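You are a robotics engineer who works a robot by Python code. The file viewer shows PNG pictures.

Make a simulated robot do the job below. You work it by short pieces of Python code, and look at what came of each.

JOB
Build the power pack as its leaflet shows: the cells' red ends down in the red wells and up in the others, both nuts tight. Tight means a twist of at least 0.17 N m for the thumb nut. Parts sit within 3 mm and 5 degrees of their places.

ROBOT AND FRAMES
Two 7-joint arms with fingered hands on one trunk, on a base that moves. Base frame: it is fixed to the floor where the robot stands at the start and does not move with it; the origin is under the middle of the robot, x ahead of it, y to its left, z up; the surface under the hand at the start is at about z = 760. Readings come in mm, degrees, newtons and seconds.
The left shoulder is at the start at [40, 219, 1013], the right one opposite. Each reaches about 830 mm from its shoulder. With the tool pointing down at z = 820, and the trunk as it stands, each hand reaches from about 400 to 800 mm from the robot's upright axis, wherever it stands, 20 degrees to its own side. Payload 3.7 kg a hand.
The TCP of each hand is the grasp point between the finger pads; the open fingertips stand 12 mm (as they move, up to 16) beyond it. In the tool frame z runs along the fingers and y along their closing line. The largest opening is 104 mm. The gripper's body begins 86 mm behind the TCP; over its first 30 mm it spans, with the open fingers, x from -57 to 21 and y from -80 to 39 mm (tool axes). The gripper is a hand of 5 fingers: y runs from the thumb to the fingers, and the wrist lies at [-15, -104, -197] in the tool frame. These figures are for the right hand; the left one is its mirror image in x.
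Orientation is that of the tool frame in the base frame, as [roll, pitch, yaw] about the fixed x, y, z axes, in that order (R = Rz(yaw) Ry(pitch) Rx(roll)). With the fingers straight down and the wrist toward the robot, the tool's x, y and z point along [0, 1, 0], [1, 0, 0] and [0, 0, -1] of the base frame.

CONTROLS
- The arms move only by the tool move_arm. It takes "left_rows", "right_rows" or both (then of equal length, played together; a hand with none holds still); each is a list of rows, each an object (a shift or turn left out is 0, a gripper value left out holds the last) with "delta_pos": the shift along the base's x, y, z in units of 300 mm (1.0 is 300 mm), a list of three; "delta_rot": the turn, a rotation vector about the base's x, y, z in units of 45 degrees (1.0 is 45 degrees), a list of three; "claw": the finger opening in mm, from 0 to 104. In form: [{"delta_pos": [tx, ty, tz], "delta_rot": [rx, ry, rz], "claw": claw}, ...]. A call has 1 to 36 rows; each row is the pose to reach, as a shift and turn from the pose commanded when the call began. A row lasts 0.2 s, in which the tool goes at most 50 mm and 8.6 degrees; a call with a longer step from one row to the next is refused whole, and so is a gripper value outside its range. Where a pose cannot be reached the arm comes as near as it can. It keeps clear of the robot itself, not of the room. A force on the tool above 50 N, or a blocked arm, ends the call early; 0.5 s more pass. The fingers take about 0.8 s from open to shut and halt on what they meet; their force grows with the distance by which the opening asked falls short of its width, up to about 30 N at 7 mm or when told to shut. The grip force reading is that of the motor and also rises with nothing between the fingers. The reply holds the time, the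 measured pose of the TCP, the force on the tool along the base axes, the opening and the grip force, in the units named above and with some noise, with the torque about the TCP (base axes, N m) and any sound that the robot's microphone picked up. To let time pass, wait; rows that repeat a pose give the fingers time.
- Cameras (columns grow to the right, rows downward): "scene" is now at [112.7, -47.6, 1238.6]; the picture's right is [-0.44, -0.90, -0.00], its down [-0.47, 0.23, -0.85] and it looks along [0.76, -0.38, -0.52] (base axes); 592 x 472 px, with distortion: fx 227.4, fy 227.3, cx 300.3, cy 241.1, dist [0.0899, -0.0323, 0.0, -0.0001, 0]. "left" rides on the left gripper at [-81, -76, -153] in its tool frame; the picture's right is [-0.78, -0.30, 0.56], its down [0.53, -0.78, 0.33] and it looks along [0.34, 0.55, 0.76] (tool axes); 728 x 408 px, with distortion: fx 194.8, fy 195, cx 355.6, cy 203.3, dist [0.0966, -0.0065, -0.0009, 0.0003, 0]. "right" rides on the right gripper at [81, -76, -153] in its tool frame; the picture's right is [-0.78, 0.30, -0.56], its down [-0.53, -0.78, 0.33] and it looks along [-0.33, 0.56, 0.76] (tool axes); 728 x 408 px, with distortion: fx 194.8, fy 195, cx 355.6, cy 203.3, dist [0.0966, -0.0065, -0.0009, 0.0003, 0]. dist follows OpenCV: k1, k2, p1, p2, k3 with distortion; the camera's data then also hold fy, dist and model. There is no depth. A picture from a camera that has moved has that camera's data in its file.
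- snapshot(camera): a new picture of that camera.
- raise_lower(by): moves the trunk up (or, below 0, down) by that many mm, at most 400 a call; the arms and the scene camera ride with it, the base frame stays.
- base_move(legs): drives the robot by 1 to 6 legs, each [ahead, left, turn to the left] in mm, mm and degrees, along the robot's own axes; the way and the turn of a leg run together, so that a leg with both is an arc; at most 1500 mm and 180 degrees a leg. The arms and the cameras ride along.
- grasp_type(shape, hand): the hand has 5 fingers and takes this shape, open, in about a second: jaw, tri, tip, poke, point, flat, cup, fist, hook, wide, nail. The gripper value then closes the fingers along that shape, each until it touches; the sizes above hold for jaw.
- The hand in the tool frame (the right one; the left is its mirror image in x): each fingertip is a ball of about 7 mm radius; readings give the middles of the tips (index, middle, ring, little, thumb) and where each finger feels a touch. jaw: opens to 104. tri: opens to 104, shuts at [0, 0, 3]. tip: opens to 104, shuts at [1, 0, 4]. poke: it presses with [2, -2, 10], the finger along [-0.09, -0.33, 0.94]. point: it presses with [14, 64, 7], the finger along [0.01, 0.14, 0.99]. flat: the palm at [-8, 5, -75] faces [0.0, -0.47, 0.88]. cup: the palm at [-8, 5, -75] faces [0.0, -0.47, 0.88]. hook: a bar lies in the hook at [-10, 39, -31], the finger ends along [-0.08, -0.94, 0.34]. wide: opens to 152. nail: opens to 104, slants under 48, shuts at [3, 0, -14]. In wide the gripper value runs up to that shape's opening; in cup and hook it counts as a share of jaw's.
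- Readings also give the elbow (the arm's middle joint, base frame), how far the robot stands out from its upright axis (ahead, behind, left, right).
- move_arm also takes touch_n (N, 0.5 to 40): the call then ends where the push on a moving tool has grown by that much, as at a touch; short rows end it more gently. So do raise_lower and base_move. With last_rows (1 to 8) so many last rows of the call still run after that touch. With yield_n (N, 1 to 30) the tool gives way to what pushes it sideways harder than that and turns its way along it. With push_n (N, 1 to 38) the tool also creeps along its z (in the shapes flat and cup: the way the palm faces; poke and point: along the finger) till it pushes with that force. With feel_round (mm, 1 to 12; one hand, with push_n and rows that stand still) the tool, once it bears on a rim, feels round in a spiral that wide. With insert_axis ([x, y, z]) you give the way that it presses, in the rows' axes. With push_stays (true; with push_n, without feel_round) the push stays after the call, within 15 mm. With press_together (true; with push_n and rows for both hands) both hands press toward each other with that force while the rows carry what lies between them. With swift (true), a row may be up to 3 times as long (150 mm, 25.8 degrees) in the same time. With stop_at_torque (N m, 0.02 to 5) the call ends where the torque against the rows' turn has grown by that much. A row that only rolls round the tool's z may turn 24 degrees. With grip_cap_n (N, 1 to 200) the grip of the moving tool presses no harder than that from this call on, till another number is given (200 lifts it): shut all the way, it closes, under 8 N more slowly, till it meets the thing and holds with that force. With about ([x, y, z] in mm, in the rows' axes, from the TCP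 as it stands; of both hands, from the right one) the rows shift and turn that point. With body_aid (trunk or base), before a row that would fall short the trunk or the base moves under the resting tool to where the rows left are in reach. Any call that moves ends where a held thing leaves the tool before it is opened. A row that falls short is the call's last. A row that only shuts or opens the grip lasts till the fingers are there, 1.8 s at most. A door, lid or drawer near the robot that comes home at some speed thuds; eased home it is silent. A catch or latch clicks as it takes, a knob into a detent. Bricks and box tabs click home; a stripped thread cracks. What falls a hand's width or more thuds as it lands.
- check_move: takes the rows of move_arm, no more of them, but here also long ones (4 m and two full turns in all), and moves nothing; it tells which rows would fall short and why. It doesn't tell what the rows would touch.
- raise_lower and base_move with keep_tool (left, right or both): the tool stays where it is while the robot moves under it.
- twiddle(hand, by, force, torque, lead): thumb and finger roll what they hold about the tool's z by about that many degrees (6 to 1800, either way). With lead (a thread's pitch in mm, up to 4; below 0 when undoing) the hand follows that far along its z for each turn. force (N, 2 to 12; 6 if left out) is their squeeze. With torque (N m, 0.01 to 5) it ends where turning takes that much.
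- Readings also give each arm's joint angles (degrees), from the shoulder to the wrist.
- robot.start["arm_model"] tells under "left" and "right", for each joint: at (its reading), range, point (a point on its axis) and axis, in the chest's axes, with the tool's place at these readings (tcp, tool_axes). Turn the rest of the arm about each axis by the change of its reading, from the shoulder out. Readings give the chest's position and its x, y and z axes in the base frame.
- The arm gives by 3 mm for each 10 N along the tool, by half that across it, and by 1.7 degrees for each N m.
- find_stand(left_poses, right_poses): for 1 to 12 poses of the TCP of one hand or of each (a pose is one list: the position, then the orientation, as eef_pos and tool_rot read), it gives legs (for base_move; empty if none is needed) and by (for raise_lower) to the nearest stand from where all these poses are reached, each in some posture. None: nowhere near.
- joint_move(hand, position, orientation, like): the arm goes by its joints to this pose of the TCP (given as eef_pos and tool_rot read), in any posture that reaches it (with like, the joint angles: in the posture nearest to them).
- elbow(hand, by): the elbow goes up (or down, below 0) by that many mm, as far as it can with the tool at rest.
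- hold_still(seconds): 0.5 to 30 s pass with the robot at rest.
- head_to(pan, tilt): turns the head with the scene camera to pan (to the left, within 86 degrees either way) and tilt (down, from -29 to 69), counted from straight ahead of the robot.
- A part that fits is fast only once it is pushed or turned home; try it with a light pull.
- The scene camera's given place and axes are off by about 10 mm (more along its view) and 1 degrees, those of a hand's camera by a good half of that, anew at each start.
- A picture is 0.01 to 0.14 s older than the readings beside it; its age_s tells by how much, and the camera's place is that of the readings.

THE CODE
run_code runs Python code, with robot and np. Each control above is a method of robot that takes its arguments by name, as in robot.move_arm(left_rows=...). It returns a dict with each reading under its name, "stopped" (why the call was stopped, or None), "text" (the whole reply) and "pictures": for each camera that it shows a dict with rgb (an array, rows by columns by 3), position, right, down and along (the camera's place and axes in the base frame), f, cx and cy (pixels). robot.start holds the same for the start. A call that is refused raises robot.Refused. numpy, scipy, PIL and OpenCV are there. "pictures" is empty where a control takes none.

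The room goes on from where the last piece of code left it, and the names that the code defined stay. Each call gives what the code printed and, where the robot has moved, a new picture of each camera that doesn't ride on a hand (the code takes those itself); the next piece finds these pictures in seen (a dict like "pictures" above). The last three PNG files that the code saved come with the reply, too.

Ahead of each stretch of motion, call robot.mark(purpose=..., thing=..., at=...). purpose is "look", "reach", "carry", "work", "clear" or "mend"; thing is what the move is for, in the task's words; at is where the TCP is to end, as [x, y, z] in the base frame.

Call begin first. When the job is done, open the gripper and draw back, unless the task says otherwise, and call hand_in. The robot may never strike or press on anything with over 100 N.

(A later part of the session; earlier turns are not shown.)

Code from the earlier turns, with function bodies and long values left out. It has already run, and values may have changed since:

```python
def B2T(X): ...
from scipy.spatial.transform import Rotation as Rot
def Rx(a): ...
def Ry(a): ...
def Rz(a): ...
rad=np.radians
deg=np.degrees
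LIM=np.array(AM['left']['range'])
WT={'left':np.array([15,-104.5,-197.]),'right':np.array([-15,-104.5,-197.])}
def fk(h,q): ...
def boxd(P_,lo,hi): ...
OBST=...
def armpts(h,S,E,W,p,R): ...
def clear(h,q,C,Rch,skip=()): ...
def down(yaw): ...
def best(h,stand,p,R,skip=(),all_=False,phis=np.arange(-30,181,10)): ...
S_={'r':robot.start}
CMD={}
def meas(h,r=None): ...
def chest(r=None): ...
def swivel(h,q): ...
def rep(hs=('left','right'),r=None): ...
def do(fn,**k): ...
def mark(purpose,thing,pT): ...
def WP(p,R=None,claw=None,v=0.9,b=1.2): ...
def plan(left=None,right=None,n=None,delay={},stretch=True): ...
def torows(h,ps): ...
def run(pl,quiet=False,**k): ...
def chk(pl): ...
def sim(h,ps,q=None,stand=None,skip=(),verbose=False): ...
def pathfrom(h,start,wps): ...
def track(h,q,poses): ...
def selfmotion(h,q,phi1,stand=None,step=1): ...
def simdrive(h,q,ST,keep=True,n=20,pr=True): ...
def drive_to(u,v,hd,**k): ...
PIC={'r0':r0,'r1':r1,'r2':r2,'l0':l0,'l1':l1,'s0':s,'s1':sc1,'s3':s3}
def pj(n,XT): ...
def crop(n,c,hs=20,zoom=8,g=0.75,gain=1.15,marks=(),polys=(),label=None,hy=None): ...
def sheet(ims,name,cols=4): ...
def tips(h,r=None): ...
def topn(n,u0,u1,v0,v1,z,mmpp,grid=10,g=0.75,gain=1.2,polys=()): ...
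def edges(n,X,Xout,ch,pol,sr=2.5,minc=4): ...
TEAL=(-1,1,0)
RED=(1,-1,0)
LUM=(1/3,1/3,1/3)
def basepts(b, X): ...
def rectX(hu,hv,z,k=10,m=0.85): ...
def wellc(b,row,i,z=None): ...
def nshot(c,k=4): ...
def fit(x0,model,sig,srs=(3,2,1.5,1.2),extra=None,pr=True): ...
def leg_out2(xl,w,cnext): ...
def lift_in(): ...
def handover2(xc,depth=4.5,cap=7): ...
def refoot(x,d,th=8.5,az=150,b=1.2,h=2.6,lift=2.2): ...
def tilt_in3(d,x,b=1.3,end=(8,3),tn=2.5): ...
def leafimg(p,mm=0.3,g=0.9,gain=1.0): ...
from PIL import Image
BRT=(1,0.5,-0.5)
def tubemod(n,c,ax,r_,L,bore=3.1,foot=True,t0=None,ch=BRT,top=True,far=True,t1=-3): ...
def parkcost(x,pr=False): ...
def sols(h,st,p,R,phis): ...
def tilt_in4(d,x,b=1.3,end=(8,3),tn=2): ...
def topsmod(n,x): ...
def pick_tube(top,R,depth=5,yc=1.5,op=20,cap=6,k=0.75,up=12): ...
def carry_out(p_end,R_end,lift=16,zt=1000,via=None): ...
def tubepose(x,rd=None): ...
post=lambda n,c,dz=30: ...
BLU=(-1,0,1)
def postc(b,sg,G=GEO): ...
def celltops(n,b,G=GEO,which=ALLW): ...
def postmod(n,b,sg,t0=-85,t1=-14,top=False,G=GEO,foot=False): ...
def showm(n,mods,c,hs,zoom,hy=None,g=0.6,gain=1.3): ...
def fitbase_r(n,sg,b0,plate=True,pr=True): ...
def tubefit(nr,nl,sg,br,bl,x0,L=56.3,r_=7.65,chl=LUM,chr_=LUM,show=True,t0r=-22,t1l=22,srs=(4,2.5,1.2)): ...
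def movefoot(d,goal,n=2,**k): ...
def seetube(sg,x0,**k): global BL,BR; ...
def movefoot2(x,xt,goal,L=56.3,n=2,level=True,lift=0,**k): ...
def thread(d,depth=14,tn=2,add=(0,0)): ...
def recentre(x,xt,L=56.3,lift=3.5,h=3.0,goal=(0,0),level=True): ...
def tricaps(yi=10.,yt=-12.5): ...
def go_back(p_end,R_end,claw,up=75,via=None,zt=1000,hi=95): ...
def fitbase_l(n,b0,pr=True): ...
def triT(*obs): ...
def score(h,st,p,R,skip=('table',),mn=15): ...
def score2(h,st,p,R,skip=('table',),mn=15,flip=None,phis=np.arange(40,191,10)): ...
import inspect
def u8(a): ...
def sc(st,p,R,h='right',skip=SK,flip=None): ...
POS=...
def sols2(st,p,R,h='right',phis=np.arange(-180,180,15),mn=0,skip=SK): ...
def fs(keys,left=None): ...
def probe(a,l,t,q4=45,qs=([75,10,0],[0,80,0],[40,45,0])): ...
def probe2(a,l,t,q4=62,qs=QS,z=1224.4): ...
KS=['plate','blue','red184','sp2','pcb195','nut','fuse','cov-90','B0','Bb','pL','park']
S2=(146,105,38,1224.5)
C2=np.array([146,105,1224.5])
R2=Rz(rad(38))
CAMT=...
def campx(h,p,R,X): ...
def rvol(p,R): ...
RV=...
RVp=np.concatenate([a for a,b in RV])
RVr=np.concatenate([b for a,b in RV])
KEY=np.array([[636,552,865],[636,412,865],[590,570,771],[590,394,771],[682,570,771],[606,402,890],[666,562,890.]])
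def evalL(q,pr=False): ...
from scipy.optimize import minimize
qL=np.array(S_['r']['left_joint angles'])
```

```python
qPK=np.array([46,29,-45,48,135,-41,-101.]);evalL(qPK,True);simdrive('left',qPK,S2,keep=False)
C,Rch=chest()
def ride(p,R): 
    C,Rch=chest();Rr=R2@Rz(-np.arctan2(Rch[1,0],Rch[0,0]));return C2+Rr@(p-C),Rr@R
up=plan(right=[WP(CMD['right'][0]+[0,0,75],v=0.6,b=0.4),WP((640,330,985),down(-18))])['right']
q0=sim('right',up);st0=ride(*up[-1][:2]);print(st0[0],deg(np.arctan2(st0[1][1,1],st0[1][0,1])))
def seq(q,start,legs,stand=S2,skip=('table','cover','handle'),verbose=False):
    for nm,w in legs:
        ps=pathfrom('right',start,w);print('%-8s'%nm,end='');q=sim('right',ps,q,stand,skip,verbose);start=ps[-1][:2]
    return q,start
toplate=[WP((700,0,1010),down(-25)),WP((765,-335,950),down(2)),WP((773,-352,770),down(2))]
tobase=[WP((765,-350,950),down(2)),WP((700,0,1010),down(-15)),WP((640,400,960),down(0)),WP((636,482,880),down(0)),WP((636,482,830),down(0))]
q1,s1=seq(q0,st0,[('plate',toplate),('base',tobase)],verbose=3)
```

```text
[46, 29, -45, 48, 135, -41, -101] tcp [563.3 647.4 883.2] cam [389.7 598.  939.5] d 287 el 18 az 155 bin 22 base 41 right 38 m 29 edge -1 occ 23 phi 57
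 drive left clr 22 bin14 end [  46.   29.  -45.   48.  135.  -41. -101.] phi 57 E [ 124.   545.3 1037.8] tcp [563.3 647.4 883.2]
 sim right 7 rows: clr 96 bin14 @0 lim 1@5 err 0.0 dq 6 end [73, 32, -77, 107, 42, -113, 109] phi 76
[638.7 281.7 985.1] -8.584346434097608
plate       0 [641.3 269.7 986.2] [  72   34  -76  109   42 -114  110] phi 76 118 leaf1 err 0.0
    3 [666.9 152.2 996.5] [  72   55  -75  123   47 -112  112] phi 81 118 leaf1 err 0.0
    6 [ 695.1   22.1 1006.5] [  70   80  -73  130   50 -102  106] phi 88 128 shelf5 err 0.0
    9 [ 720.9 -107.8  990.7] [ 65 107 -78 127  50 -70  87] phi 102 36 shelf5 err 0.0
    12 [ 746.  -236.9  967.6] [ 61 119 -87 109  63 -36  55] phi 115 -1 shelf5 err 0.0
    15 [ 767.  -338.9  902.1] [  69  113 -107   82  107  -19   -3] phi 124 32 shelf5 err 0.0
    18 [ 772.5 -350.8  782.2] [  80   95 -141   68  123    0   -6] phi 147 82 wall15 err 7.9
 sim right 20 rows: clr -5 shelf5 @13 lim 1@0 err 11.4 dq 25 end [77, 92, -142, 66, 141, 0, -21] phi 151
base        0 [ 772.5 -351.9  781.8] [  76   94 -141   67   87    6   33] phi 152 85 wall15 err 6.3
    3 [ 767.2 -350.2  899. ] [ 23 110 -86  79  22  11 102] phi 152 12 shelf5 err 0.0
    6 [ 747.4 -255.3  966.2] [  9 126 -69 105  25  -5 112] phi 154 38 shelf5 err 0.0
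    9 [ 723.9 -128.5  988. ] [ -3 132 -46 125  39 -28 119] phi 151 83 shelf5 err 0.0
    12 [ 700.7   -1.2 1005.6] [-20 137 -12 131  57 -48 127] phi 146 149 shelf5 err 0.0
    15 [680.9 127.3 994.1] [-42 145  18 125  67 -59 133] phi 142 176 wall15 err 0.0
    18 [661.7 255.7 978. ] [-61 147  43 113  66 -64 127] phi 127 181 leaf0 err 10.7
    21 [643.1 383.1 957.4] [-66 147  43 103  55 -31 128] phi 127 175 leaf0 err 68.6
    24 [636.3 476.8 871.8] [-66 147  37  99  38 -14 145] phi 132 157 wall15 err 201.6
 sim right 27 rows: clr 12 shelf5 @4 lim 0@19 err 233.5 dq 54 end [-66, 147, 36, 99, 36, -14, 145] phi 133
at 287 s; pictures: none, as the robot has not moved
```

```python
import time
def simq(h,ps,q,stand,skip=('table',)):
    C=np.array([stand[0],stand[1],stand[3]],float);Rch=Rz(rad(stand[2]))
    poses=[(Rch.T@(x[0]-C),Rch.T@x[1]) for x in ps];qs=track(h,q,poses)
    cs=[clear(h,a,C,Rch,skip)[0] for a in qs];A=np.array(qs);m=min((A-LIM[:,0]).min(),(LIM[:,1]-A).min())
    er=max(np.linalg.norm(fk(h,a)[0]-x[0]) for a,x in zip(qs,poses));dq=np.abs(np.diff(np.array([q]+qs),axis=0)).max()
    return qs[-1],min(cs),m,er,dq
for st in [S2,(165,160,30,1224.5),(155,130,34,1224.5)]:
    print(st)
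    for c_,ph,q_,m_ in best('right',st,*POS['plate'],('table',),all_=True,phis=np.r_[np.arange(-105,-44,15),np.arange(90,200,10)]):
        if c_[0]<20 or m_<5: continue
        out=[]
        for via in ([WP((700,0,1010),down(-15))],[WP((780,-100,980),down(0)),WP((740,150,960),down(10))],[WP((780,-100,1080),down(0)),WP((740,150,1050),down(10))]):
            ps=pathfrom('right',(np.array(POS['plate'][0],float),down(2)),[WP((770,-350,930),down(2))]+via+[WP((640,400,940),down(0)),WP((636,482,880),down(0)),WP((636,482,830),down(0))])
            qe,c,m,er,dq=simq('right',ps,q_,st);out.append('c%.0f m%.0f e%.0f dq%.0f %s'%(c,m,er,dq,np.round(qe).astype(int).tolist() if er<1 else ''))
        print('  ',ph,np.round(q_).astype(int).tolist(),'c%.0f'%c_[0],' | '.join(out))
```

```text
(146, 105, 38, 1224.5)
   -105 [63, 48, 137, 60, -43, -60, -103] c25 c37 m0 e16 dq17  | c37 m0 e15 dq28  | c37 m0 e18 dq14 
   -105 [63, 48, 137, 60, 137, 60, 77] c25 c37 m0 e18 dq17  | c37 m0 e18 dq20  | c37 m0 e35 dq16 
   -90 [56, 43, 130, 60, -34, -65, -96] c25 c37 m0 e21 dq13  | c37 m0 e15 dq28  | c37 m0 e17 dq14 
   -90 [56, 43, 130, 60, 146, 65, 84] c25 c37 m0 e36 dq21  | c37 m0 e18 dq20  | c37 m0 e35 dq14 
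   -75 [48, 39, 121, 60, -24, -68, -89] c25 c37 m0 e22 dq13  | c37 m0 e24 dq19  | c37 m1 e0 dq16 [49, -22, -20, 38, -34, -77, 71]
   -75 [48, 39, 121, 60, 156, 68, 91] c25 c37 m0 e36 dq21  | c37 m0 e43 dq11  | c37 m0 e19 dq16 
   -60 [40, 36, 113, 60, -14, -71, -81] c25 c27 m1 e0 dq19 [49, -22, -20, 38, -34, -77, 71] | c35 m1 e0 dq15 [49, -22, -20, 38, -34, -77, 71] | c37 m1 e0 dq14 [49, -22, -20, 38, -34, -77, 71]
   110 [-49, 66, 21, 60, 106, -20, -21] c25 c37 m0 e189 dq15  | c37 m0 e189 dq16  | c37 m0 e189 dq16 
   110 [-49, 66, 21, 60, -74, 20, 159] c25 c37 m0 e189 dq44  | c37 m0 e188 dq31  | c37 m0 e189 dq40 
   120 [-53, 71, 16, 60, 121, -15, -28] c25 c37 m0 e189 dq24  | c37 m0 e189 dq24  | c37 m0 e189 dq24 
   120 [-53, 71, 16, 60, -59, 15, 152] c25 c37 m0 e189 dq41  | c37 m0 e188 dq27  | c37 m0 e189 dq38 
   130 [-56, 75, 10, 60, 145, -11, -44] c25 c37 m0 e189 dq40  | c37 m0 e189 dq40  | c37 m0 e189 dq40 
   130 [-56, 75, 10, 60, -35, 11, 136] c25 c37 m0 e189 dq40  | c37 m0 e188 dq40  | c37 m0 e188 dq40 
   140 [-59, 80, 4, 60, 0, 10, 109] c25 c-18 m0 e191 dq60  | c-50 m0 e189 dq56  | c-50 m0 e189 dq50 
   150 [-59, 85, -4, 60, -145, -11, -97] c25 c37 m0 e191 dq36  | c37 m0 e191 dq36  | c37 m0 e189 dq36 
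   150 [-59, 85, -4, 60, 35, 11, 83] c25 c37 m0 e191 dq35  | c37 m0 e191 dq35  | c37 m0 e189 dq35 
   160 [3, 89, -75, 60, -121, -15, -113] c25 c-8 m3 e0 dq15 [63, -9, -76, 38, -159, 79, -88] | c21 m1 e0 dq17 [61, -10, -71, 38, -163, 79, -90] | c32 m0 e189 dq26 
   160 [3, 89, -75, 60, 59, 15, 67] c25 c-8 m3 e0 dq15 [63, -9, -76, 38, 21, -79, 92] | c21 m7 e0 dq17 [57, -12, -57, 38, 3, -80, 85] | c32 m0 e189 dq26 
(165, 160, 30, 1224.5)
   -105 [62, 47, 136, 49, -47, -58, -99] c25 c37 m0 e21 dq24  | c37 m0 e20 dq25  | c36 m0 e26 dq10 
   -105 [62, 47, 136, 49, 133, 58, 81] c25 c37 m0 e22 dq24  | c37 m0 e22 dq25  | c28 m0 e31 dq22 
   -90 [55, 43, 127, 49, -37, -62, -94] c25 c37 m0 e31 dq11  | c37 m0 e20 dq25  | c32 m0 e29 dq11 
   -90 [55, 43, 127, 49, 143, 62, 86] c25 c35 m0 e30 dq23  | c37 m0 e22 dq25  | c27 m0 e31 dq15 
   -75 [49, 40, 118, 49, -26, -66, -88] c25 c37 m0 e28 dq12  | c37 m0 e38 dq16  | c35 m1 e0 dq13 [39, -22, -30, 54, -30, -82, 67]
   -75 [49, 40, 118, 49, 154, 66, 92] c25 c33 m0 e30 dq20  | c33 m0 e36 dq16  | c14 m0 e16 dq13 
   -60 [41, 38, 108, 49, -15, -68, -81] c25 c17 m1 e0 dq19 [39, -22, -30, 54, -30, -82, 67] | c23 m1 e0 dq18 [39, -22, -30, 54, -30, -82, 67] | c34 m1 e0 dq12 [39, -22, -30, 54, -30, -82, 67]
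   110 [-25, 71, -2, 49, 123, -24, -40] c25 c37 m0 e195 dq27  | c37 m0 e197 dq27  | c37 m0 e196 dq25 
   110 [-25, 71, -2, 49, -57, 24, 140] c25 c37 m0 e196 dq36  | c37 m0 e195 dq53  | c37 m0 e195 dq37 
   120 [-23, 75, -13, 49, 139, -21, -47] c25 c37 m0 e195 dq44  | c37 m0 e195 dq44  | c37 m0 e195 dq44 
   120 [-23, 75, -13, 49, -41, 21, 133] c25 c37 m0 e195 dq43  | c37 m0 e195 dq43  | c37 m0 e195 dq44 
   130 [-17, 79, -29, 49, 158, -19, -58] c25 c37 m0 e195 dq53  | c31 m0 e196 dq41  | c37 m0 e196 dq54 
   130 [-17, 79, -29, 49, -22, 19, 122] c25 c29 m1 e0 dq41 [59, -7, -77, 54, 18, -85, 93] | c37 m0 e196 dq41  | c37 m0 e196 dq51 
   140 [-1, 82, -54, 49, 0, 18, 108] c25 c37 m0 e195 dq14  | c37 m0 e196 dq13  | c37 m0 e195 dq54 
   150 [29, 83, -93, 49, -158, -19, -85] c25 c37 m0 e196 dq29  | c37 m0 e197 dq29  | c37 m0 e196 dq55 
   150 [29, 83, -93, 49, 22, 19, 95] c25 c28 m0 e196 dq23  | c29 m0 e196 dq18  | c28 m0 e195 dq56 
   160 [58, 82, -130, 49, -139, -21, -96] c25 c37 m0 e195 dq54  | c37 m0 e197 dq54  | c37 m0 e196 dq55 
   160 [58, 82, -130, 49, 41, 21, 84] c25 c23 m0 e196 dq48  | c30 m0 e196 dq56  | c22 m0 e195 dq47 
(155, 130, 34, 1224.5)
   -105 [63, 47, 136, 56, -45, -59, -102] c25 c37 m0 e18 dq24  | c37 m0 e17 dq28  | c37 m0 e20 dq12 
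   -105 [63, 47, 136, 56, 135, 59, 78] c25 c37 m0 e20 dq16  | c37 m0 e19 dq28  | c37 m0 e24 dq19 
   -90 [56, 43, 128, 56, -35, -64, -96] c25 c37 m0 e23 dq12  | c37 m0 e17 dq28  | c37 m0 e21 dq12 
   -90 [56, 43, 128, 56, 145, 64, 84] c25 c37 m0 e25 dq27  | c37 m0 e19 dq28  | c37 m0 e25 dq14 
   -75 [48, 39, 119, 56, -25, -67, -89] c25 c37 m0 e23 dq12  | c37 m0 e28 dq24  | c37 m1 e0 dq14 [44, -22, -26, 45, -31, -80, 70]
   -75 [48, 39, 119, 56, 155, 67, 91] c25 c37 m0 e26 dq12  | c37 m0 e26 dq11  | c27 m0 e17 dq14 
   -60 [41, 36, 110, 56, -14, -70, -81] c25 c22 m1 e0 dq19 [44, -22, -26, 45, -31, -80, 70] | c29 m1 e0 dq14 [44, -22, -26, 45, -31, -80, 70] | c37 m1 e0 dq13 [44, -22, -26, 45, -31, -80, 70]
   110 [-39, 69, 11, 56, 114, -21, -29] c25 c37 m0 e194 dq19  | c37 m0 e195 dq19  | c37 m0 e196 dq19 
   110 [-39, 69, 11, 56, -66, 21, 151] c25 c-55 m0 e5 dq21  | c-57 m0 e5 dq21  | c-64 m0 e5 dq21 
   120 [-41, 74, 4, 56, 130, -17, -37] c25 c37 m0 e194 dq24  | c37 m0 e195 dq24  | c37 m0 e196 dq24 
   120 [-41, 74, 4, 56, -50, 17, 143] c25 c37 m0 e194 dq25  | c37 m0 e193 dq42  | c37 m0 e194 dq38 
   130 [-41, 78, -5, 56, 152, -14, -51] c25 c37 m0 e194 dq39  | c37 m0 e195 dq39  | c37 m0 e196 dq38 
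   130 [-41, 78, -5, 56, -28, 14, 129] c25 c5 m0 e195 dq52  | c-32 m0 e196 dq60  | c-47 m0 e194 dq60 
   140 [-35, 82, -19, 56, 0, 13, 109] c25 c37 m0 e197 dq48  | c21 m7 e0 dq48 [55, -11, -60, 45, 4, -83, 85] | c37 m0 e196 dq47 
   150 [-8, 86, -55, 56, -152, -14, -91] c25 c10 m2 e0 dq18 [61, -9, -77, 45, -160, 82, -87] | c37 m0 e195 dq16  | c37 m0 e195 dq36 
   150 [-8, 86, -55, 56, 28, 14, 89] c25 c10 m2 e0 dq18 [61, -9, -77, 45, 20, -82, 93] | c37 m0 e194 dq16  | c37 m0 e196 dq36 
   160 [58, 86, -131, 56, -130, -17, -105] c25 c25 m0 e195 dq26  | c26 m0 e196 dq26  | c26 m0 e195 dq55 
   160 [58, 86, -131, 56, 50, 17, 75] c25 c13 m0 e194 dq32  | c14 m0 e194 dq32  | c11 m0 e194 dq36
at 287 s; pictures: none, as the robot has not moved
```

```python
def setS2(u,v,hd):
    global S2,C2,R2
    S2=(u,v,hd,1224.5);C2=np.array([u,v,1224.5]);R2=Rz(rad(hd))
setS2(142,102,40)
def elb(q,h='right'): return C2+R2@fk(h,q)[3]
up=plan(right=[WP(CMD['right'][0]+[0,0,75],v=0.6,b=0.4),WP((690,390,960),down(-10))])['right']
q0=sim('right',up);st0=ride(*up[-1][:2]);print(st0[0],deg(np.arctan2(st0[1][1,1],st0[1][0,1])),elb(q0))
for ph in (60,45,30,15,0):
    qq=selfmotion('right',q0,ph)[-1];print(ph,np.round(qq),elb(qq),clear('right',qq,C2,R2))
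    for zt in (980,1050):
        w=[WP((790,130,zt),down(0)),WP((800,-130,zt),down(2)),WP((772,-340,940),down(2)),WP((773,-352,770),down(2))]
        seq(qq,st0,[('  plate',w)],S2,('table',))
```

```text
sim right 6 rows: clr 96 bin14 @0 lim 15@5 err 0.0 dq 3 end [72, 24, -77, 89, 37, -100, 95] phi 75
[665.4 364.5 960.1] 1.4156535659023881 [ 602.9   57.  1138.9]
60 [  62.   21.  -62.   89.   24. -106.   86.] [ 582.5   61.9 1091.5] (np.float64(108.62608180651628), 'leaf', 1)
  plate  sim right 22 rows: clr -0 shelf5 @15 lim 7@21 err 12.8 dq 50 end [74, 93, -140, 66, 89, 1, 32] phi 153
  plate  sim right 23 rows: clr -9 shelf5 @15 lim 6@21 err 12.0 dq 45 end [69, 93, -136, 66, 86, 3, 36] phi 154
45 [  53.   15.  -48.   89.   10. -109.   75.] [ 552.9   74.  1050.9] (np.float64(96.15561020558931), 'leaf', 1)
  plate  sim right 22 rows: clr 11 wall12 @16 lim 6@0 err 48.6 dq 22 end [-11, 69, -1, 38, 85, -51, -13] phi 95
  plate  sim right 23 rows: clr -65 leaf5 @21 lim 4@2 err 0.1 dq 23 end [-17, 40, 59, 59, 53, -54, -32] phi 40
30 [  47.    7.  -36.   89.   -4. -109.   64.] [ 515.9   92.3 1019.7] (np.float64(83.34864738207474), 'bin', 5)
  plate  sim right 22 rows: clr -65 leaf5 @19 lim 5@1 err 0.1 dq 11 end [-17, 39, 60, 59, 53, -55, -32] phi 39
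  plate  sim right 23 rows: clr -55 leaf4 @17 lim 1@4 err 0.1 dq 10 end [-9, 36, 67, 59, 44, -60, -38] phi 25
15 [  42.   -1.  -24.   89.  -18. -107.   52.] [ 474.1  115.7 1000.1] (np.float64(57.137972948971495), 'bin', 5)
  plate  sim right 22 rows: clr -55 leaf4 @17 lim 6@2 err 0.1 dq 8 end [-8, 36, 69, 59, 42, -61, -39] phi 22
  plate  sim right 23 rows: clr -26 leaf3 @22 lim 1@7 err 0.1 dq 9 end [16, 33, 93, 59, 14, -71, -60] phi -20
0 [  38.  -11.  -14.   89.  -31. -103.   42.] [430.4 142.5 993.4] (np.float64(50.43804037030304), 'bin', 5)
  plate  sim right 22 rows: clr -50 leaf3 @21 lim 10@3 err 0.1 dq 7 end [1, 34, 78, 59, 32, -66, -46] phi 7
  plate  sim right 23 rows: clr -26 leaf3 @22 lim 1@9 err 0.1 dq 8 end [16, 33, 93, 59, 14, -71, -60] phi -20
at 287 s; pictures: none, as the robot has not moved
```

```python
def rvR(w): return Rot.from_rotvec(rad(np.array(w,float))).as_matrix()
def optvia(q,start,pre,vias,post,skip=('table',),it=250,seed=0,rotw=1.0,cmin=35,mmin=8,sig=(25,8),extra=None,freeyaw=False,stand=None):
    st=stand or S2;rng=np.random.default_rng(seed);x=np.array([list(v[0])+[0,0,0] for v in vias],float)
    def mk(x): return pre+[WP(a[:3],rvR(a[3:])@v[1],v[2] if len(v)>2 else None) for a,v in zip(x,vias)]+post
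    def ev(x):
        ps=pathfrom('right',start,mk(x));C=np.array([st[0],st[1],st[3]],float);Rch=Rz(rad(st[2]))
        poses=[(Rch.T@(a[0]-C),Rch.T@a[1]) for a in ps];qs=np.array(track('right',q,poses))
        cs=np.array([clear('right',a,C,Rch,skip)[0] for a in qs]);mm=np.minimum(qs-LIM[:,0],LIM[:,1]-qs);mm[:,1]=np.where(qs[:,1]<0,99,mm[:,1])
        er=max(np.linalg.norm(fk('right',a)[0]-b[0]) for a,b in zip(qs,poses));dq=np.abs(np.diff(np.r_[[q],qs],axis=0)).max(1)
        P_=np.array([a[0] for a in ps]);L=np.linalg.norm(np.diff(P_,axis=0),axis=1).sum()/45
        c=L+0.3*len(ps)+np.maximum(0,cmin-cs).max()*0.6+np.maximum(0,mmin-mm).max()*0.8+er*0.5+np.maximum(0,dq-16).sum()*0.3+rotw*0.02*np.linalg.norm(x[:,3:5] if freeyaw else x[:,3:],axis=1).sum()+np.maximum(0,P_[:,0]-805).max()*0.5
        if extra: c+=extra(ps,qs)
        return c,(len(ps),cs.min(),mm.min(),er,dq.max(),np.round(qs[-1]).astype(int).tolist(),round(swivel('right',qs[-1])))
    cb,info=ev(x);s=1.0
    for i in range(it):
        y=x+rng.normal(size=x.shape)*np.r_[[sig[0]]*3,[sig[1]]*3]*s*(rng.random(x.shape)<0.5)
        c,inf=ev(y)
        if c<cb: x,cb,info=y,c,inf;s=min(2,s*1.3)
        else: s=max(0.25,s*0.96)
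    print('cost %.1f rows %d clr %.0f m %.0f err %.1f dq %.0f'%((cb,)+info[:5]),info[5:],np.round(x).astype(int).tolist())
    return mk(x)
t0=time.time()
qq=selfmotion('right',q0,10)[-1]
for seed,z in ((0,1050),(1,1130)):
    w=optvia(qq,st0,[],[((780,130,z),down(0)),((790,-150,z),down(2))],[WP((772,-345,900),down(2)),WP((773,-352,770),down(2))],seed=seed,it=200);print(time.time()-t0)
```

```text
cost 38.2 rows 23 clr 25 m 2 err 0.1 dq 12 ([38, 37, 115, 59, -14, -71, -82], -60) [[769, 74, 1075, 7, 1, -1], [767, -146, 1070, -2, 1, 10]]
7.300100326538086
cost 37.4 rows 22 clr 25 m 1 err 0.1 dq 14 ([35, 36, 112, 59, -9, -72, -78], -54) [[746, 114, 1060, -1, -1, -1], [751, -59, 1040, 11, 5, 3]]
15.066656351089478
at 287 s; pictures: none, as the robot has not moved
```

```python
setS2(140,102,40)
C,Rch=chest();qPK=np.array([46,29,-45,49,135,-41,-101.]);evalL(qPK,True)
pL_,RL_,*_=fk('left',qPK);pn,Rn,*_=fk('left',S_['r']['left_joint angles']);pm,Rm=meas('left')
pLt=CMD['left'][0]+Rch@(pL_-pn)+[0,0,3];RLt=Rch@RL_@(Rch@Rn).T@CMD['left'][1];print(pLt)
pl=plan(right=[WP(CMD['right'][0]+[0,0,75],v=0.6,b=0.4),WP((690,390,960),down(-10),60)],left=[WP(pLt,RLt,v=0.5)])
for h in pl: sim(h,pl[h])
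print([np.round(x[2]) for x in pl['right']],[x[0].round() for x in pl['right']])
chk(pl)
```

```text
[46, 29, -45, 49, 135, -41, -101] tcp [541.2 653.5 888.4] cam [368.2 600.1 942.7] d 307 el 18 az 156 bin 26 base 55 right 48 m 29 edge 8 occ 24 phi 57
[628.9 692.4 891.1]
 sim left 6 rows: clr 40 bin16 @5 lim 26@0 err 0.1 dq 2 end [46, 29, -45, 51, 134, -40, -99] phi 57
 sim right 6 rows: clr 96 bin14 @0 lim 15@5 err 0.0 dq 3 end [72, 24, -77, 89, 37, -100, 95] phi 75
[np.float64(21.0), np.float64(21.0), np.float64(23.0), np.float64(40.0), np.float64(54.0), np.float64(60.0)] [array([635., 409., 837.]), array([635., 409., 865.]), array([637., 408., 896.]), array([662., 400., 929.]), array([682., 393., 951.]), array([690., 390., 960.])]
6 rows; every row is in reach
at 287 s; pictures: scene
```

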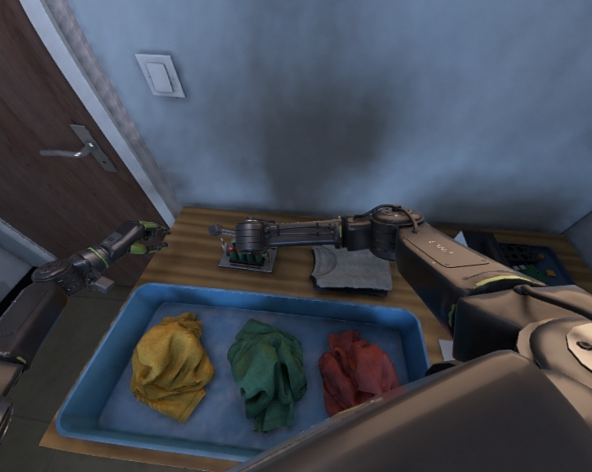

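```python
mark('clear','long sleeve',(690,390,960))
r=run(pl)
nr=nshot('r',4);nl=nshot('l',4);print(nr,nl)
sheet([crop(nl,pj(nl,[636,482,820])[0],90,5,hy=70),crop(nr,pj(nr,[636,482,820])[0],90,5,hy=70)],'a.png',2)
```

```text
t 288.9 chest [ 125.9  235.3 1224.6] hd 28.6 ["left joints allow a turn about the tool's z of: [30.0, -60.0]", "right joints allow a turn about the tool's z of: [80.0, -160.0]"]
  left [628.9 693.9 889.7] err [-0.   1.5 -1.4] [-0.3 -0.3  0. ] F [-0.3  0.5  0.3] w 19.3 g 0.1 | q [46, 29, -45, 51, 134, -40, -100] phi 56 clr 40 bin16
  right [688.9 391.6 959.4] err [-1.1  1.6 -0.6] [ 0.1 -0.   0.2] F [ 0.8 -0.5  0.1] w 58.5 g 0.1 | q [73, 24, -78, 89, 37, -100, 96] phi 76 clr 168 wall15
r72 l113
at 289 s; pictures: scene, a.png
```

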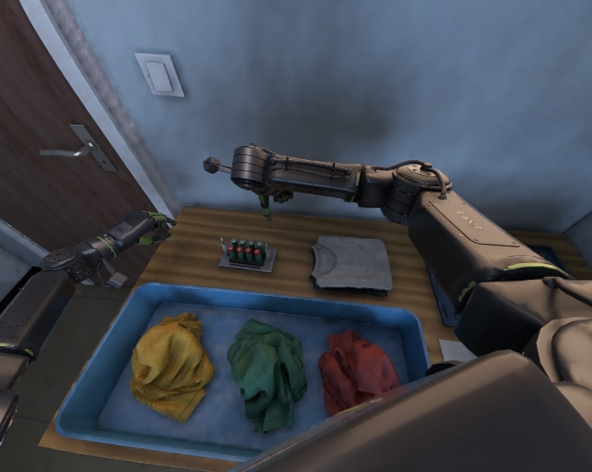

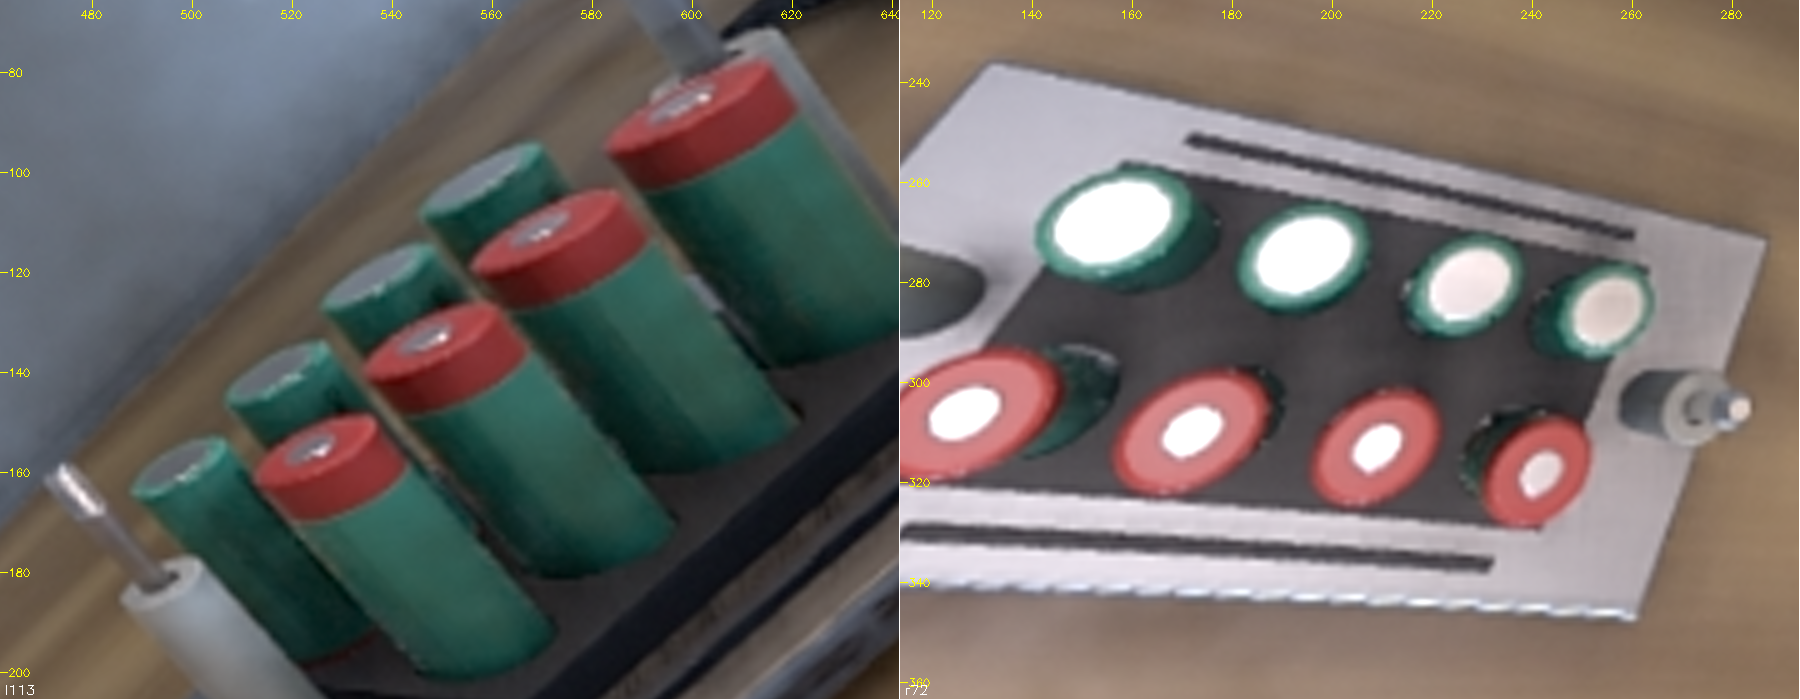

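```python
mark('reach','top plate',(773,-345,786))
r=drive_to(139,98,40);rep()
print(r['robot x, y, heading'],B2T(np.r_[r['robot x, y, heading'][:2],0]))
```

```text
t 290.8 chest [ 139.8   99.2 1223.6] hd 39.8 []
  left [543.9 648.9 889.6] err [0. 0. 0.] [0. 0. 0.] F [-0.1 -0.4  0.4] w 19.3 g 0.0 | q [46, 29, -45, 51, 134, -40, -100] phi 56 clr 28 bin14
  right [662.7 363.5 960.2] err [0. 0. 0.] [0. 0. 0.] F [ 0.2 -0.4  0. ] w 58.7 g 0.1 | q [73, 24, -78, 89, 37, -100, 96] phi 76 clr 125 leaf1
[167.1, 28.7, 15.0] [139.7  96.1   0. ]
at 291 s; pictures: scene
```

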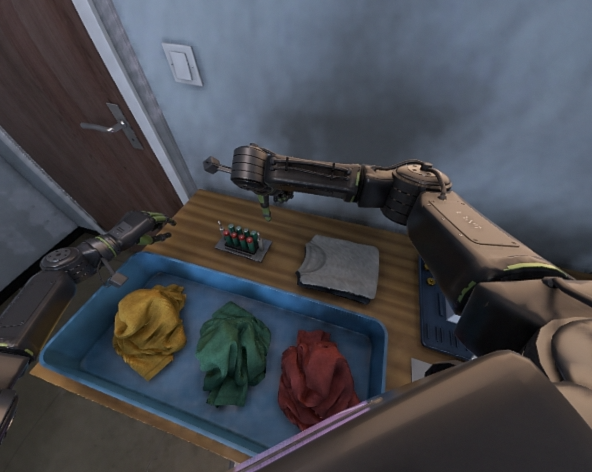

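```python
C,Rch=chest();setS2(C[0],C[1],deg(np.arctan2(Rch[1,0],Rch[0,0])));S2=(S2[0],S2[1],S2[2],C[2]);C2=C.copy()
q0=np.array(S_['r']['right_joint angles']);print(elb(q0))
for ph in (15,5,-5):
    qq=selfmotion('right',q0,ph)[-1];print(ph,np.round(qq),elb(qq),clear('right',qq,C2,R2))
    w=optvia(qq,CMD['right'],[],[((750,110,1060),down(0)),((755,-90,1050),down(2))],[WP((772,-340,900),down(2)),WP((773,-345,815),down(2))],seed=1,it=150,mmin=5)
```

```text
[ 601.2   54.  1141.6]
15 [  42.   -2.  -25.   89.  -18. -108.   53.] [471.4 113.  999.6] (np.float64(56.586249768417815), 'bin', 5)
cost 28.6 rows 21 clr 35 m 2 err 0.1 dq 13 ([42, 35, 108, 69, -14, -78, -78], -57) [[746, 91, 1059, -21, -7, 21], [724, -116, 1041, -1, 7, 5]]
5 [  39.   -8.  -17.   89.  -27. -105.   46.] [442.2 130.6 993.6] (np.float64(50.63130609109635), 'bin', 5)
cost 28.1 rows 21 clr 40 m 2 err 0.1 dq 14 ([44, 36, 110, 69, -17, -78, -80], -61) [[741, 107, 1036, -24, 1, 18], [719, -120, 1004, 6, 10, 7]]
-5 [  38.  -14.  -10.   89.  -35. -101.   39.] [413.  149.2 993.6] (np.float64(50.631306091096235), 'bin', 5)
cost 27.2 rows 21 clr 38 m 2 err 0.1 dq 15 ([42, 35, 108, 69, -14, -79, -77], -56) [[759, 132, 1012, -5, 3, 3], [758, -50, 1012, 2, 28, 4]]
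at 291 s; pictures: none, as the robot has not moved
```

```python
r=do('elbow',hand='right',by=-148);rep(('right',));print(B2T(np.array(r['right_elbow'])))
```

```text
t 292.6 chest [ 140.1  101.6 1224.2] hd 39.8 []
  right [661.7 363.7 961.1] err [-1.1  0.2  0.9] [-0.   0.   0.1] F [-0.  -0.9 -0.2] w 58.7 g 0.0 | q [41, -3, -23, 89, -19, -107, 51] phi 13 clr 55 bin5
[465.  115.8 999.8]
at 293 s; pictures: scene
```

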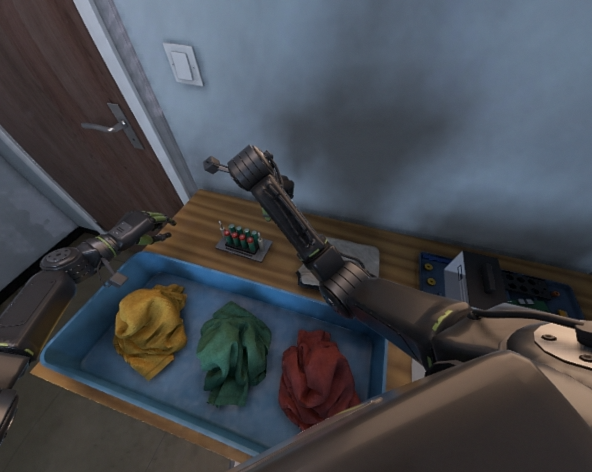

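```python
C2=chest()[0].copy();S2=(C2[0],C2[1],S2[2],C2[2])
q0=np.array(S_['r']['right_joint angles'])
post_=[WP((772,-338,900),down(2),68),WP((773,-345,815),down(2),68,v=0.5)]
w=optvia(q0,CMD['right'],[],[((750,100,1050),Rx(rad(-15))@down(12)),((735,-110,1035),down(5))],post_,seed=2,it=250,mmin=0,cmin=45)
ps=plan(right=w)['right'];sim('right',ps,skip=('table',),verbose=2)
LIM0=LIM.copy()
for d in (4,9):
    LIM[5,0]=-115+d;LIM[1,0]=-23+d;sim('right',ps,skip=('table',));LIM[:]=LIM0
```

```text
cost 24.6 rows 21 clr 45 m 1 err 0.0 dq 16 ([44, 36, 110, 69, -17, -78, -80], -61) [[728, 135, 1008, -7, 8, -2], [730, -50, 1007, 7, 12, 12]]
    0 [665.9 352.6 962.5] [  41   -2  -22   90  -19 -108   49] phi 13 54 bin5 err 0.0
    2 [685.6 284.2 976.9] [  39   -2  -11   97  -24 -113   30] phi 6 46 bin5 err 0.0
    4 [708.9 202.9 994.1] [  39   -7    6  101  -38 -113    2] phi -9 50 bin5 err 0.0
    6 [ 726.3  119.6 1006.5] [  41   -7   21  107  -41 -113  -19] phi -18 56 bin5 err 0.0
    8 [ 729.1   33.4 1007.6] [  49   -7   47  115  -37 -113  -42] phi -37 85 bin5 err 0.0
    10 [ 732.   -52.3 1001.2] [  65    0   73  113  -41 -113  -66] phi -60 103 wall15 err 0.0
    12 [ 742.1 -134.   975.7] [  62   11   81  107  -34 -111  -71] phi -60 97 wall15 err 0.0
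    14 [ 753.9 -214.1  946. ] [  59   21   88   99  -28 -104  -74] phi -60 89 leaf2 err 0.0
    16 [ 765.5 -293.9  915.6] [ 54  30  96  88 -23 -95 -76] phi -60 72 leaf2 err 0.0
    18 [ 772.5 -341.4  852. ] [ 47  36 106  74 -18 -83 -78] phi -60 54 leaf2 err 0.0
    20 [ 773. -345.  815.] [ 44  36 110  69 -16 -78 -80] phi -61 45 leaf2 err 0.0
 sim right 21 rows: clr 45 leaf2 @20 lim 1@11 err 0.0 dq 16 end [44, 36, 110, 69, -16, -78, -80] phi -61
 sim right 21 rows: clr 46 bin5 @2 lim 1@8 err 0.1 dq 15 end [49, 37, 114, 69, -22, -76, -84] phi -68
 sim right 21 rows: clr 40 bin5 @3 lim 0@2 err 6.9 dq 19 end [52, 39, 116, 69, -25, -75, -87] phi -74
at 293 s; pictures: none, as the robot has not moved
```

```python
ck=robot.check_move(right_rows=torows('right',ps))['text'];print(ck[:400])
if 'every row is in reach' in ck:
    mark('reach','top plate',(773,-345,786))
    r=run({'right':ps[:13]})
    if swivel('right',r['right_joint angles'])<-45 and not r['stopped']:
        qe=sim('right',ps[13:],skip=('table',))
```

```text
every row is in reach
right fingertips at the last pose, as now bent (base frame): [[594.0, -643.0, 811.0], [587.0, -660.0, 811.0], [540.0, -658.0, 871.0], [535.0, -668.0, 877.0], [521.0, -623.0, 812.0]]
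t 296.3 chest [ 139.6   99.6 1223.3] hd 39.8 ["right joints allow a turn about the tool's z of: [210.0, -120.0]"]
  right [ 741.9 -132.9  975.2] err [-0.3  1.1 -0.5] [ 0.  -0.1  0.1] F [-0.2  0.8  0.5] w 61.8 g 0.1 | q [71, 10, 86, 108, -43, -105, -79] phi -71 clr 99 wall15
 sim right 8 rows: clr 59 handle16 @7 lim 12@0 err 0.2 dq 7 end [51, 38, 115, 69, -24, -76, -86] phi -72
at 296 s; pictures: scene
```

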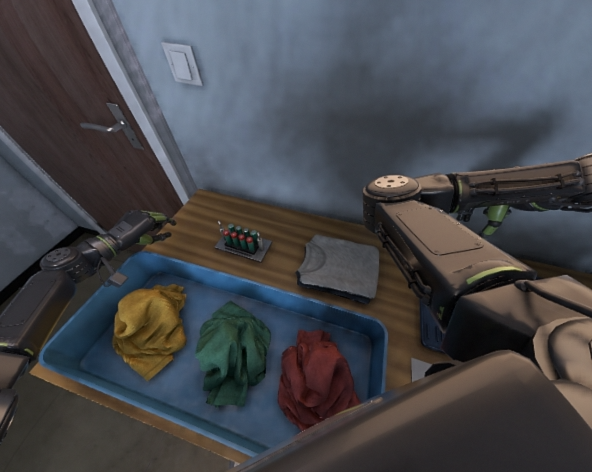

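```python
nA=nshot('r',4)
r=run({'right':ps[13:]})
nB=nshot('r',6);print(nA,nB)
Image.fromarray(topn(nA,660,840,-330,-80,768,0.25,grid=10)).save('a.png')
Image.fromarray(topn(nB,660,840,-480,-250,777.5,0.2,grid=10,g=0.55,gain=1.3)).save('b.png')
Image.fromarray(u8(PIC[nB]['rgb'])).resize((1456,816),Image.LANCZOS).save('c.png')
```

```text
t 298.5 chest [ 140.9   98.6 1224.2] hd 39.8 ["right joints allow a turn about the tool's z of: [70.0, -50.0]"]
  right [ 772.4 -347.1  815.6] err [-0.6 -2.1  0.6] [0.2 0.3 0. ] F [0.4 0.8 0.3] w 67.9 g 0.2 | q [51, 38, 114, 69, -24, -76, -86] phi -71 clr 61 handle16
r73 r74
at 298 s; pictures: scene, a.png, b.png, c.png
```

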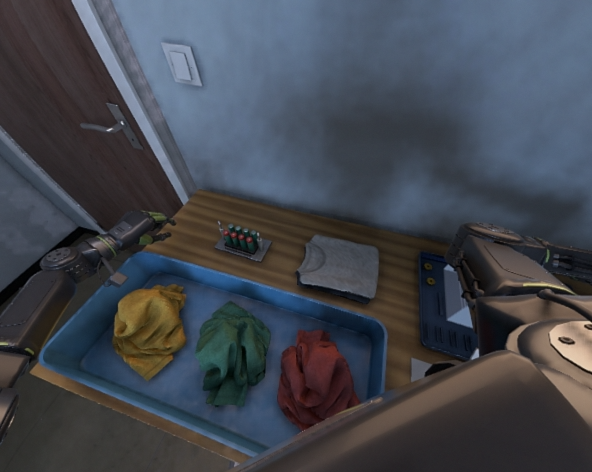

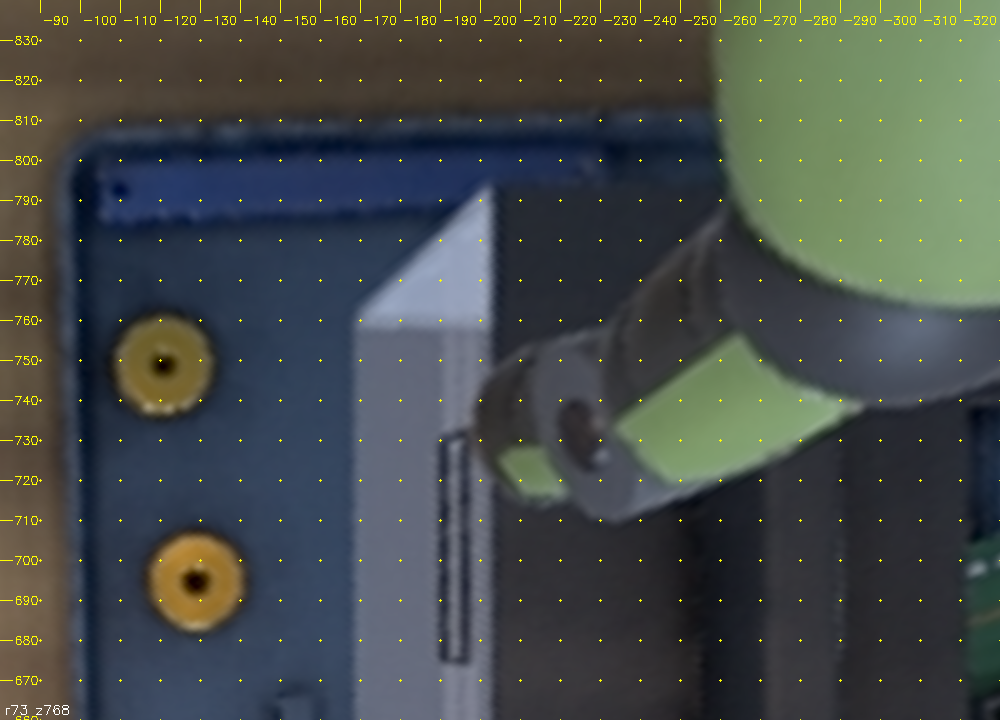

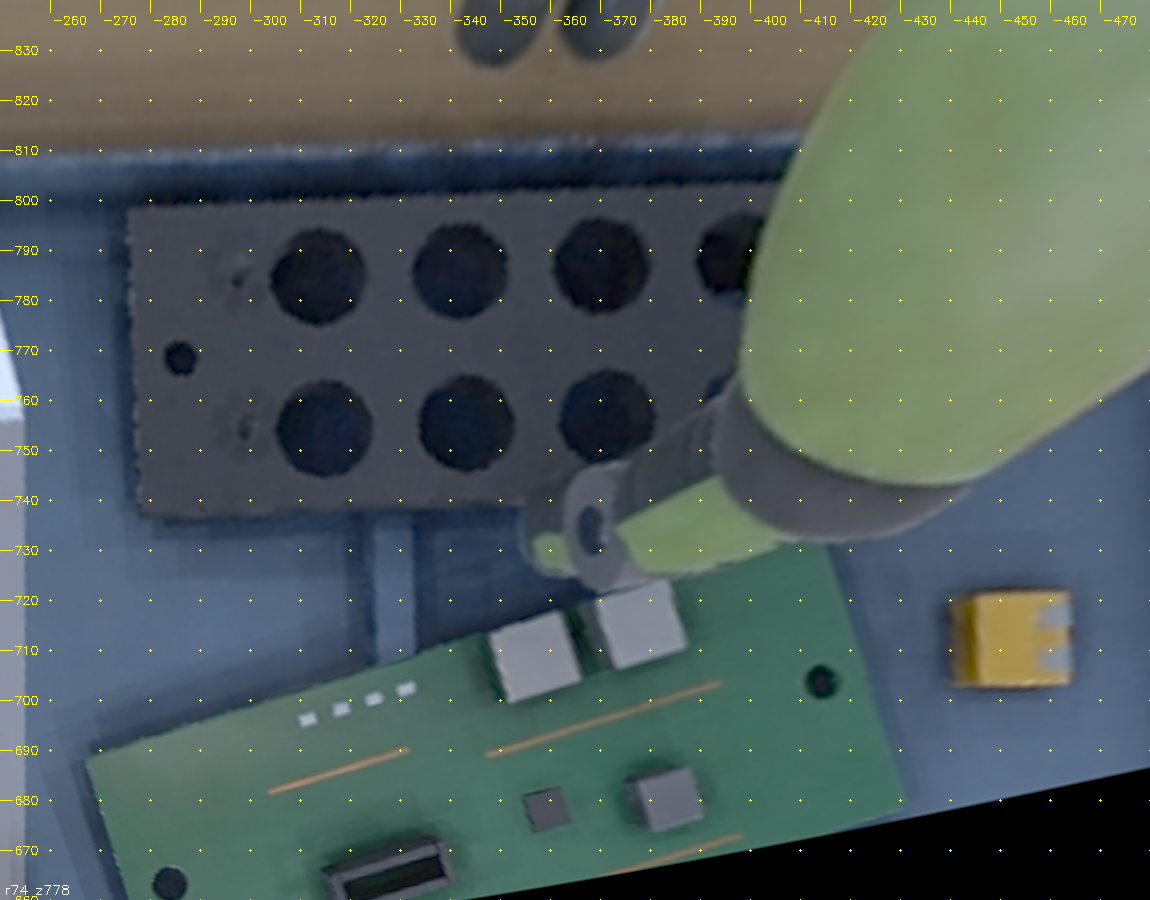

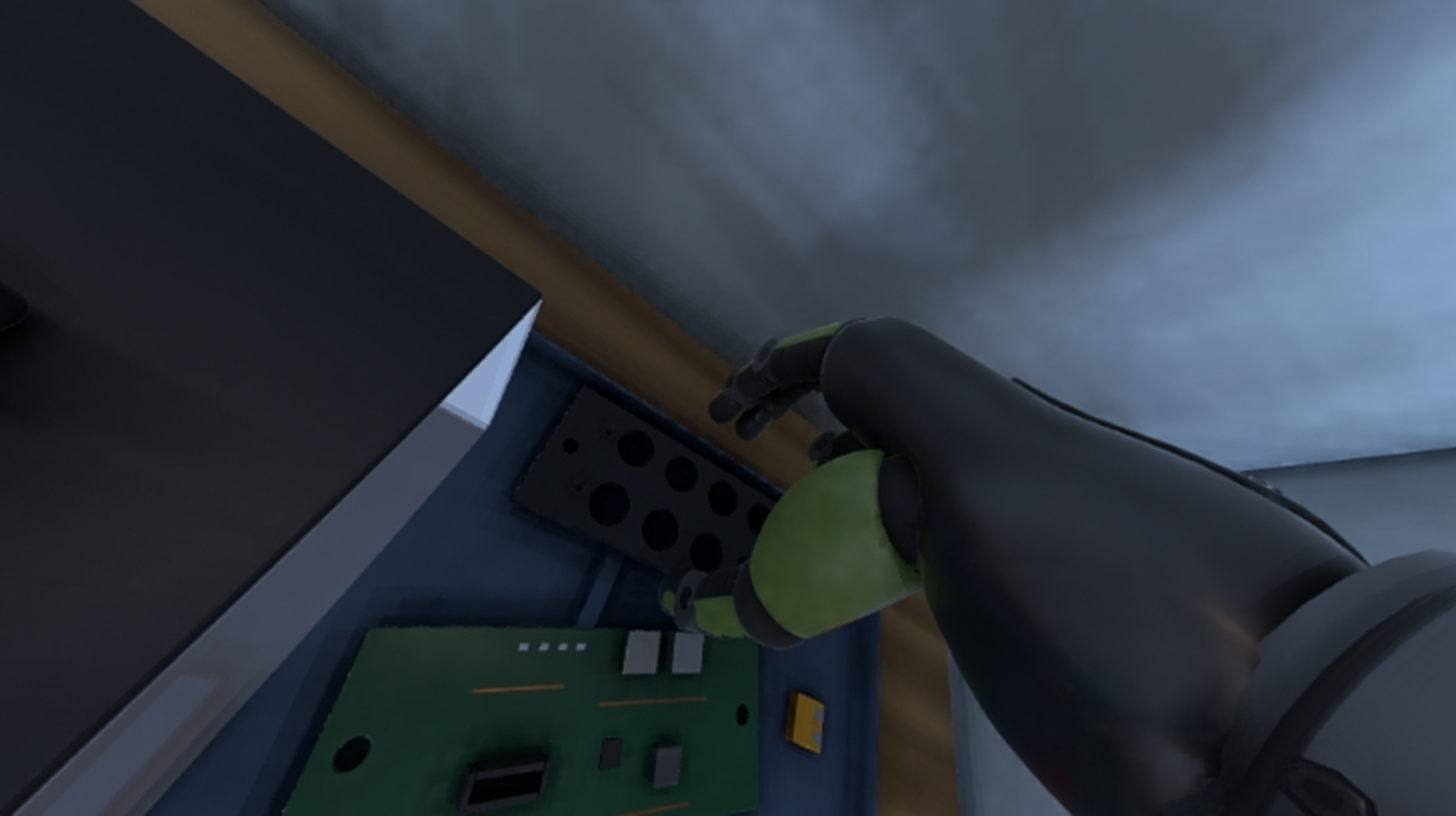

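```python
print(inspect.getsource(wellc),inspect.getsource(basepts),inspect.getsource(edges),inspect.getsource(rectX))
print([wellc([0,0,0],r_,i) for r_ in ('back','front') for i in range(4)],LUM,BLU,BRT,RED,TEAL)
```

```text
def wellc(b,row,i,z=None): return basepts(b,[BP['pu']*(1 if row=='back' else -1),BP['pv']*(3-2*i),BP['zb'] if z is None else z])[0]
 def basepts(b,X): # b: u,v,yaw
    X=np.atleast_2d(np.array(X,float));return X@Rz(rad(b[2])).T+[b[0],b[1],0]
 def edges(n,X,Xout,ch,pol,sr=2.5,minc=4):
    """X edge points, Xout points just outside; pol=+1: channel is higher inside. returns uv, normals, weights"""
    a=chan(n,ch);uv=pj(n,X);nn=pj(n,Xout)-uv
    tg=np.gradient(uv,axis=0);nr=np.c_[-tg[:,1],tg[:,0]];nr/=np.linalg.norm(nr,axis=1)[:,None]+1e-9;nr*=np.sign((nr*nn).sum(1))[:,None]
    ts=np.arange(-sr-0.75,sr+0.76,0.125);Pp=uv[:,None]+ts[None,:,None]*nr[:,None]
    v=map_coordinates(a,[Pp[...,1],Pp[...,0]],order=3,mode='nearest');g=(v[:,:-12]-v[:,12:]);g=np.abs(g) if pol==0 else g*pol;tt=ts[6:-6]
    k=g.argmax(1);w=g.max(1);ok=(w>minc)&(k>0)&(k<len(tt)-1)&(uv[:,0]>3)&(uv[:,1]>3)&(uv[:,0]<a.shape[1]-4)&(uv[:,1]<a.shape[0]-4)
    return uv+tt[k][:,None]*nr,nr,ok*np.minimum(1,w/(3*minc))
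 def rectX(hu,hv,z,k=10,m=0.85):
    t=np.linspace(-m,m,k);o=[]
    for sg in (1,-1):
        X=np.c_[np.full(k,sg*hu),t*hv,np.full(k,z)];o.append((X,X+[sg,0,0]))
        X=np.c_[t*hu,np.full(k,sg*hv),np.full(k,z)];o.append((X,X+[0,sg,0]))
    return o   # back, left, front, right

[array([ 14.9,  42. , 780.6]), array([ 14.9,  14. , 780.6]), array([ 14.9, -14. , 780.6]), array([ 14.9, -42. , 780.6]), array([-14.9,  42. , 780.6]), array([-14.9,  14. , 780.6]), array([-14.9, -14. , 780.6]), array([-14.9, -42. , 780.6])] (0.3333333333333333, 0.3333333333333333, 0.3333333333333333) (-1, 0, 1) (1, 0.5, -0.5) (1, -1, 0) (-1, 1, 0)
at 298 s; pictures: none, as the robot has not moved
```

```python
def poseM(x): return np.array(x[:3],float),Rz(rad(x[3]))@Ry(rad(x[5]))@Rx(rad(x[4]))   # u,v,z(top),yaw,roll(about u),pitch(about v)
def circ(c,r_,k=16,a0=0,a1=337.5):
    t=rad(np.linspace(a0,a1,k));w=np.c_[np.cos(t),np.sin(t),0*t];return np.array(c)+w*r_,np.array(c)+w*(r_+1)
PLT=dict(hu=31.,hv=80.,hr=9.6,pr=3.4,th=6.)
def platemod(n,x,holes,posts=(1,),sides=(0,1,2),D=PLT,ch=LUM,span={},mc=3,spol={}):
    c,R=poseM(x);T=lambda X:c+X@R.T;o=[]
    for a,b in holes: X,Xo=circ([a*14.9,b*14.,0],D['hr']);o.append((n,T(X),T(Xo),ch,-1,mc))
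    for sg in posts: X,Xo=circ([0,70*sg,0],D['pr'],10,0,324);o.append((n,T(X),T(Xo),ch,-1,mc))
    E=rectX(D['hu'],D['hv'],0,20,0.92)
    for k in sides: sl=span.get(k,slice(None));o.append((n,T(E[k][0][sl]),T(E[k][1][sl]),ch,spol.get(k,1),mc))
    return o
H6=[(1,3),(1,1),(1,-1),(-1,3),(-1,1)]
def m_(y): return platemod(nB,list(y[:4])+[0,0],H6,D=dict(hu=y[4],hv=y[5],hr=y[6],pr=y[7]),span={0:slice(5,None),2:slice(11,None)})
y=fit([771,-356,777.5,2,31,80,9.6,3.4],m_,[3,3,4,2,1,1,.5,.5])
sheet([showm(nB,m_(y),pj(nB,[771,-335,777])[0],75,9,hy=55,g=0.45,gain=1.5),crop(nB,pj(nB,[771,-335,777])[0],75,9,hy=55,g=0.45,gain=1.5)],'a.png',1)
print(tips('right').round(1))
```

```text
fit [770.21, -355.64, 779.85, 2.27, 30.09, 79.31, 9.61, 3.41] sd [0.22, 0.17, 0.5, 0.14, 0.18, 0.2, 0.07, 0.15] n 129/134 med 0.14
[[ 812.  -336.8  811.5]
 [ 812.8 -355.   811.3]
 [ 767.3 -372.1  872.1]
 [ 765.3 -383.4  876.7]
 [ 731.5 -348.8  812.7]]
at 298 s; pictures: a.png
```

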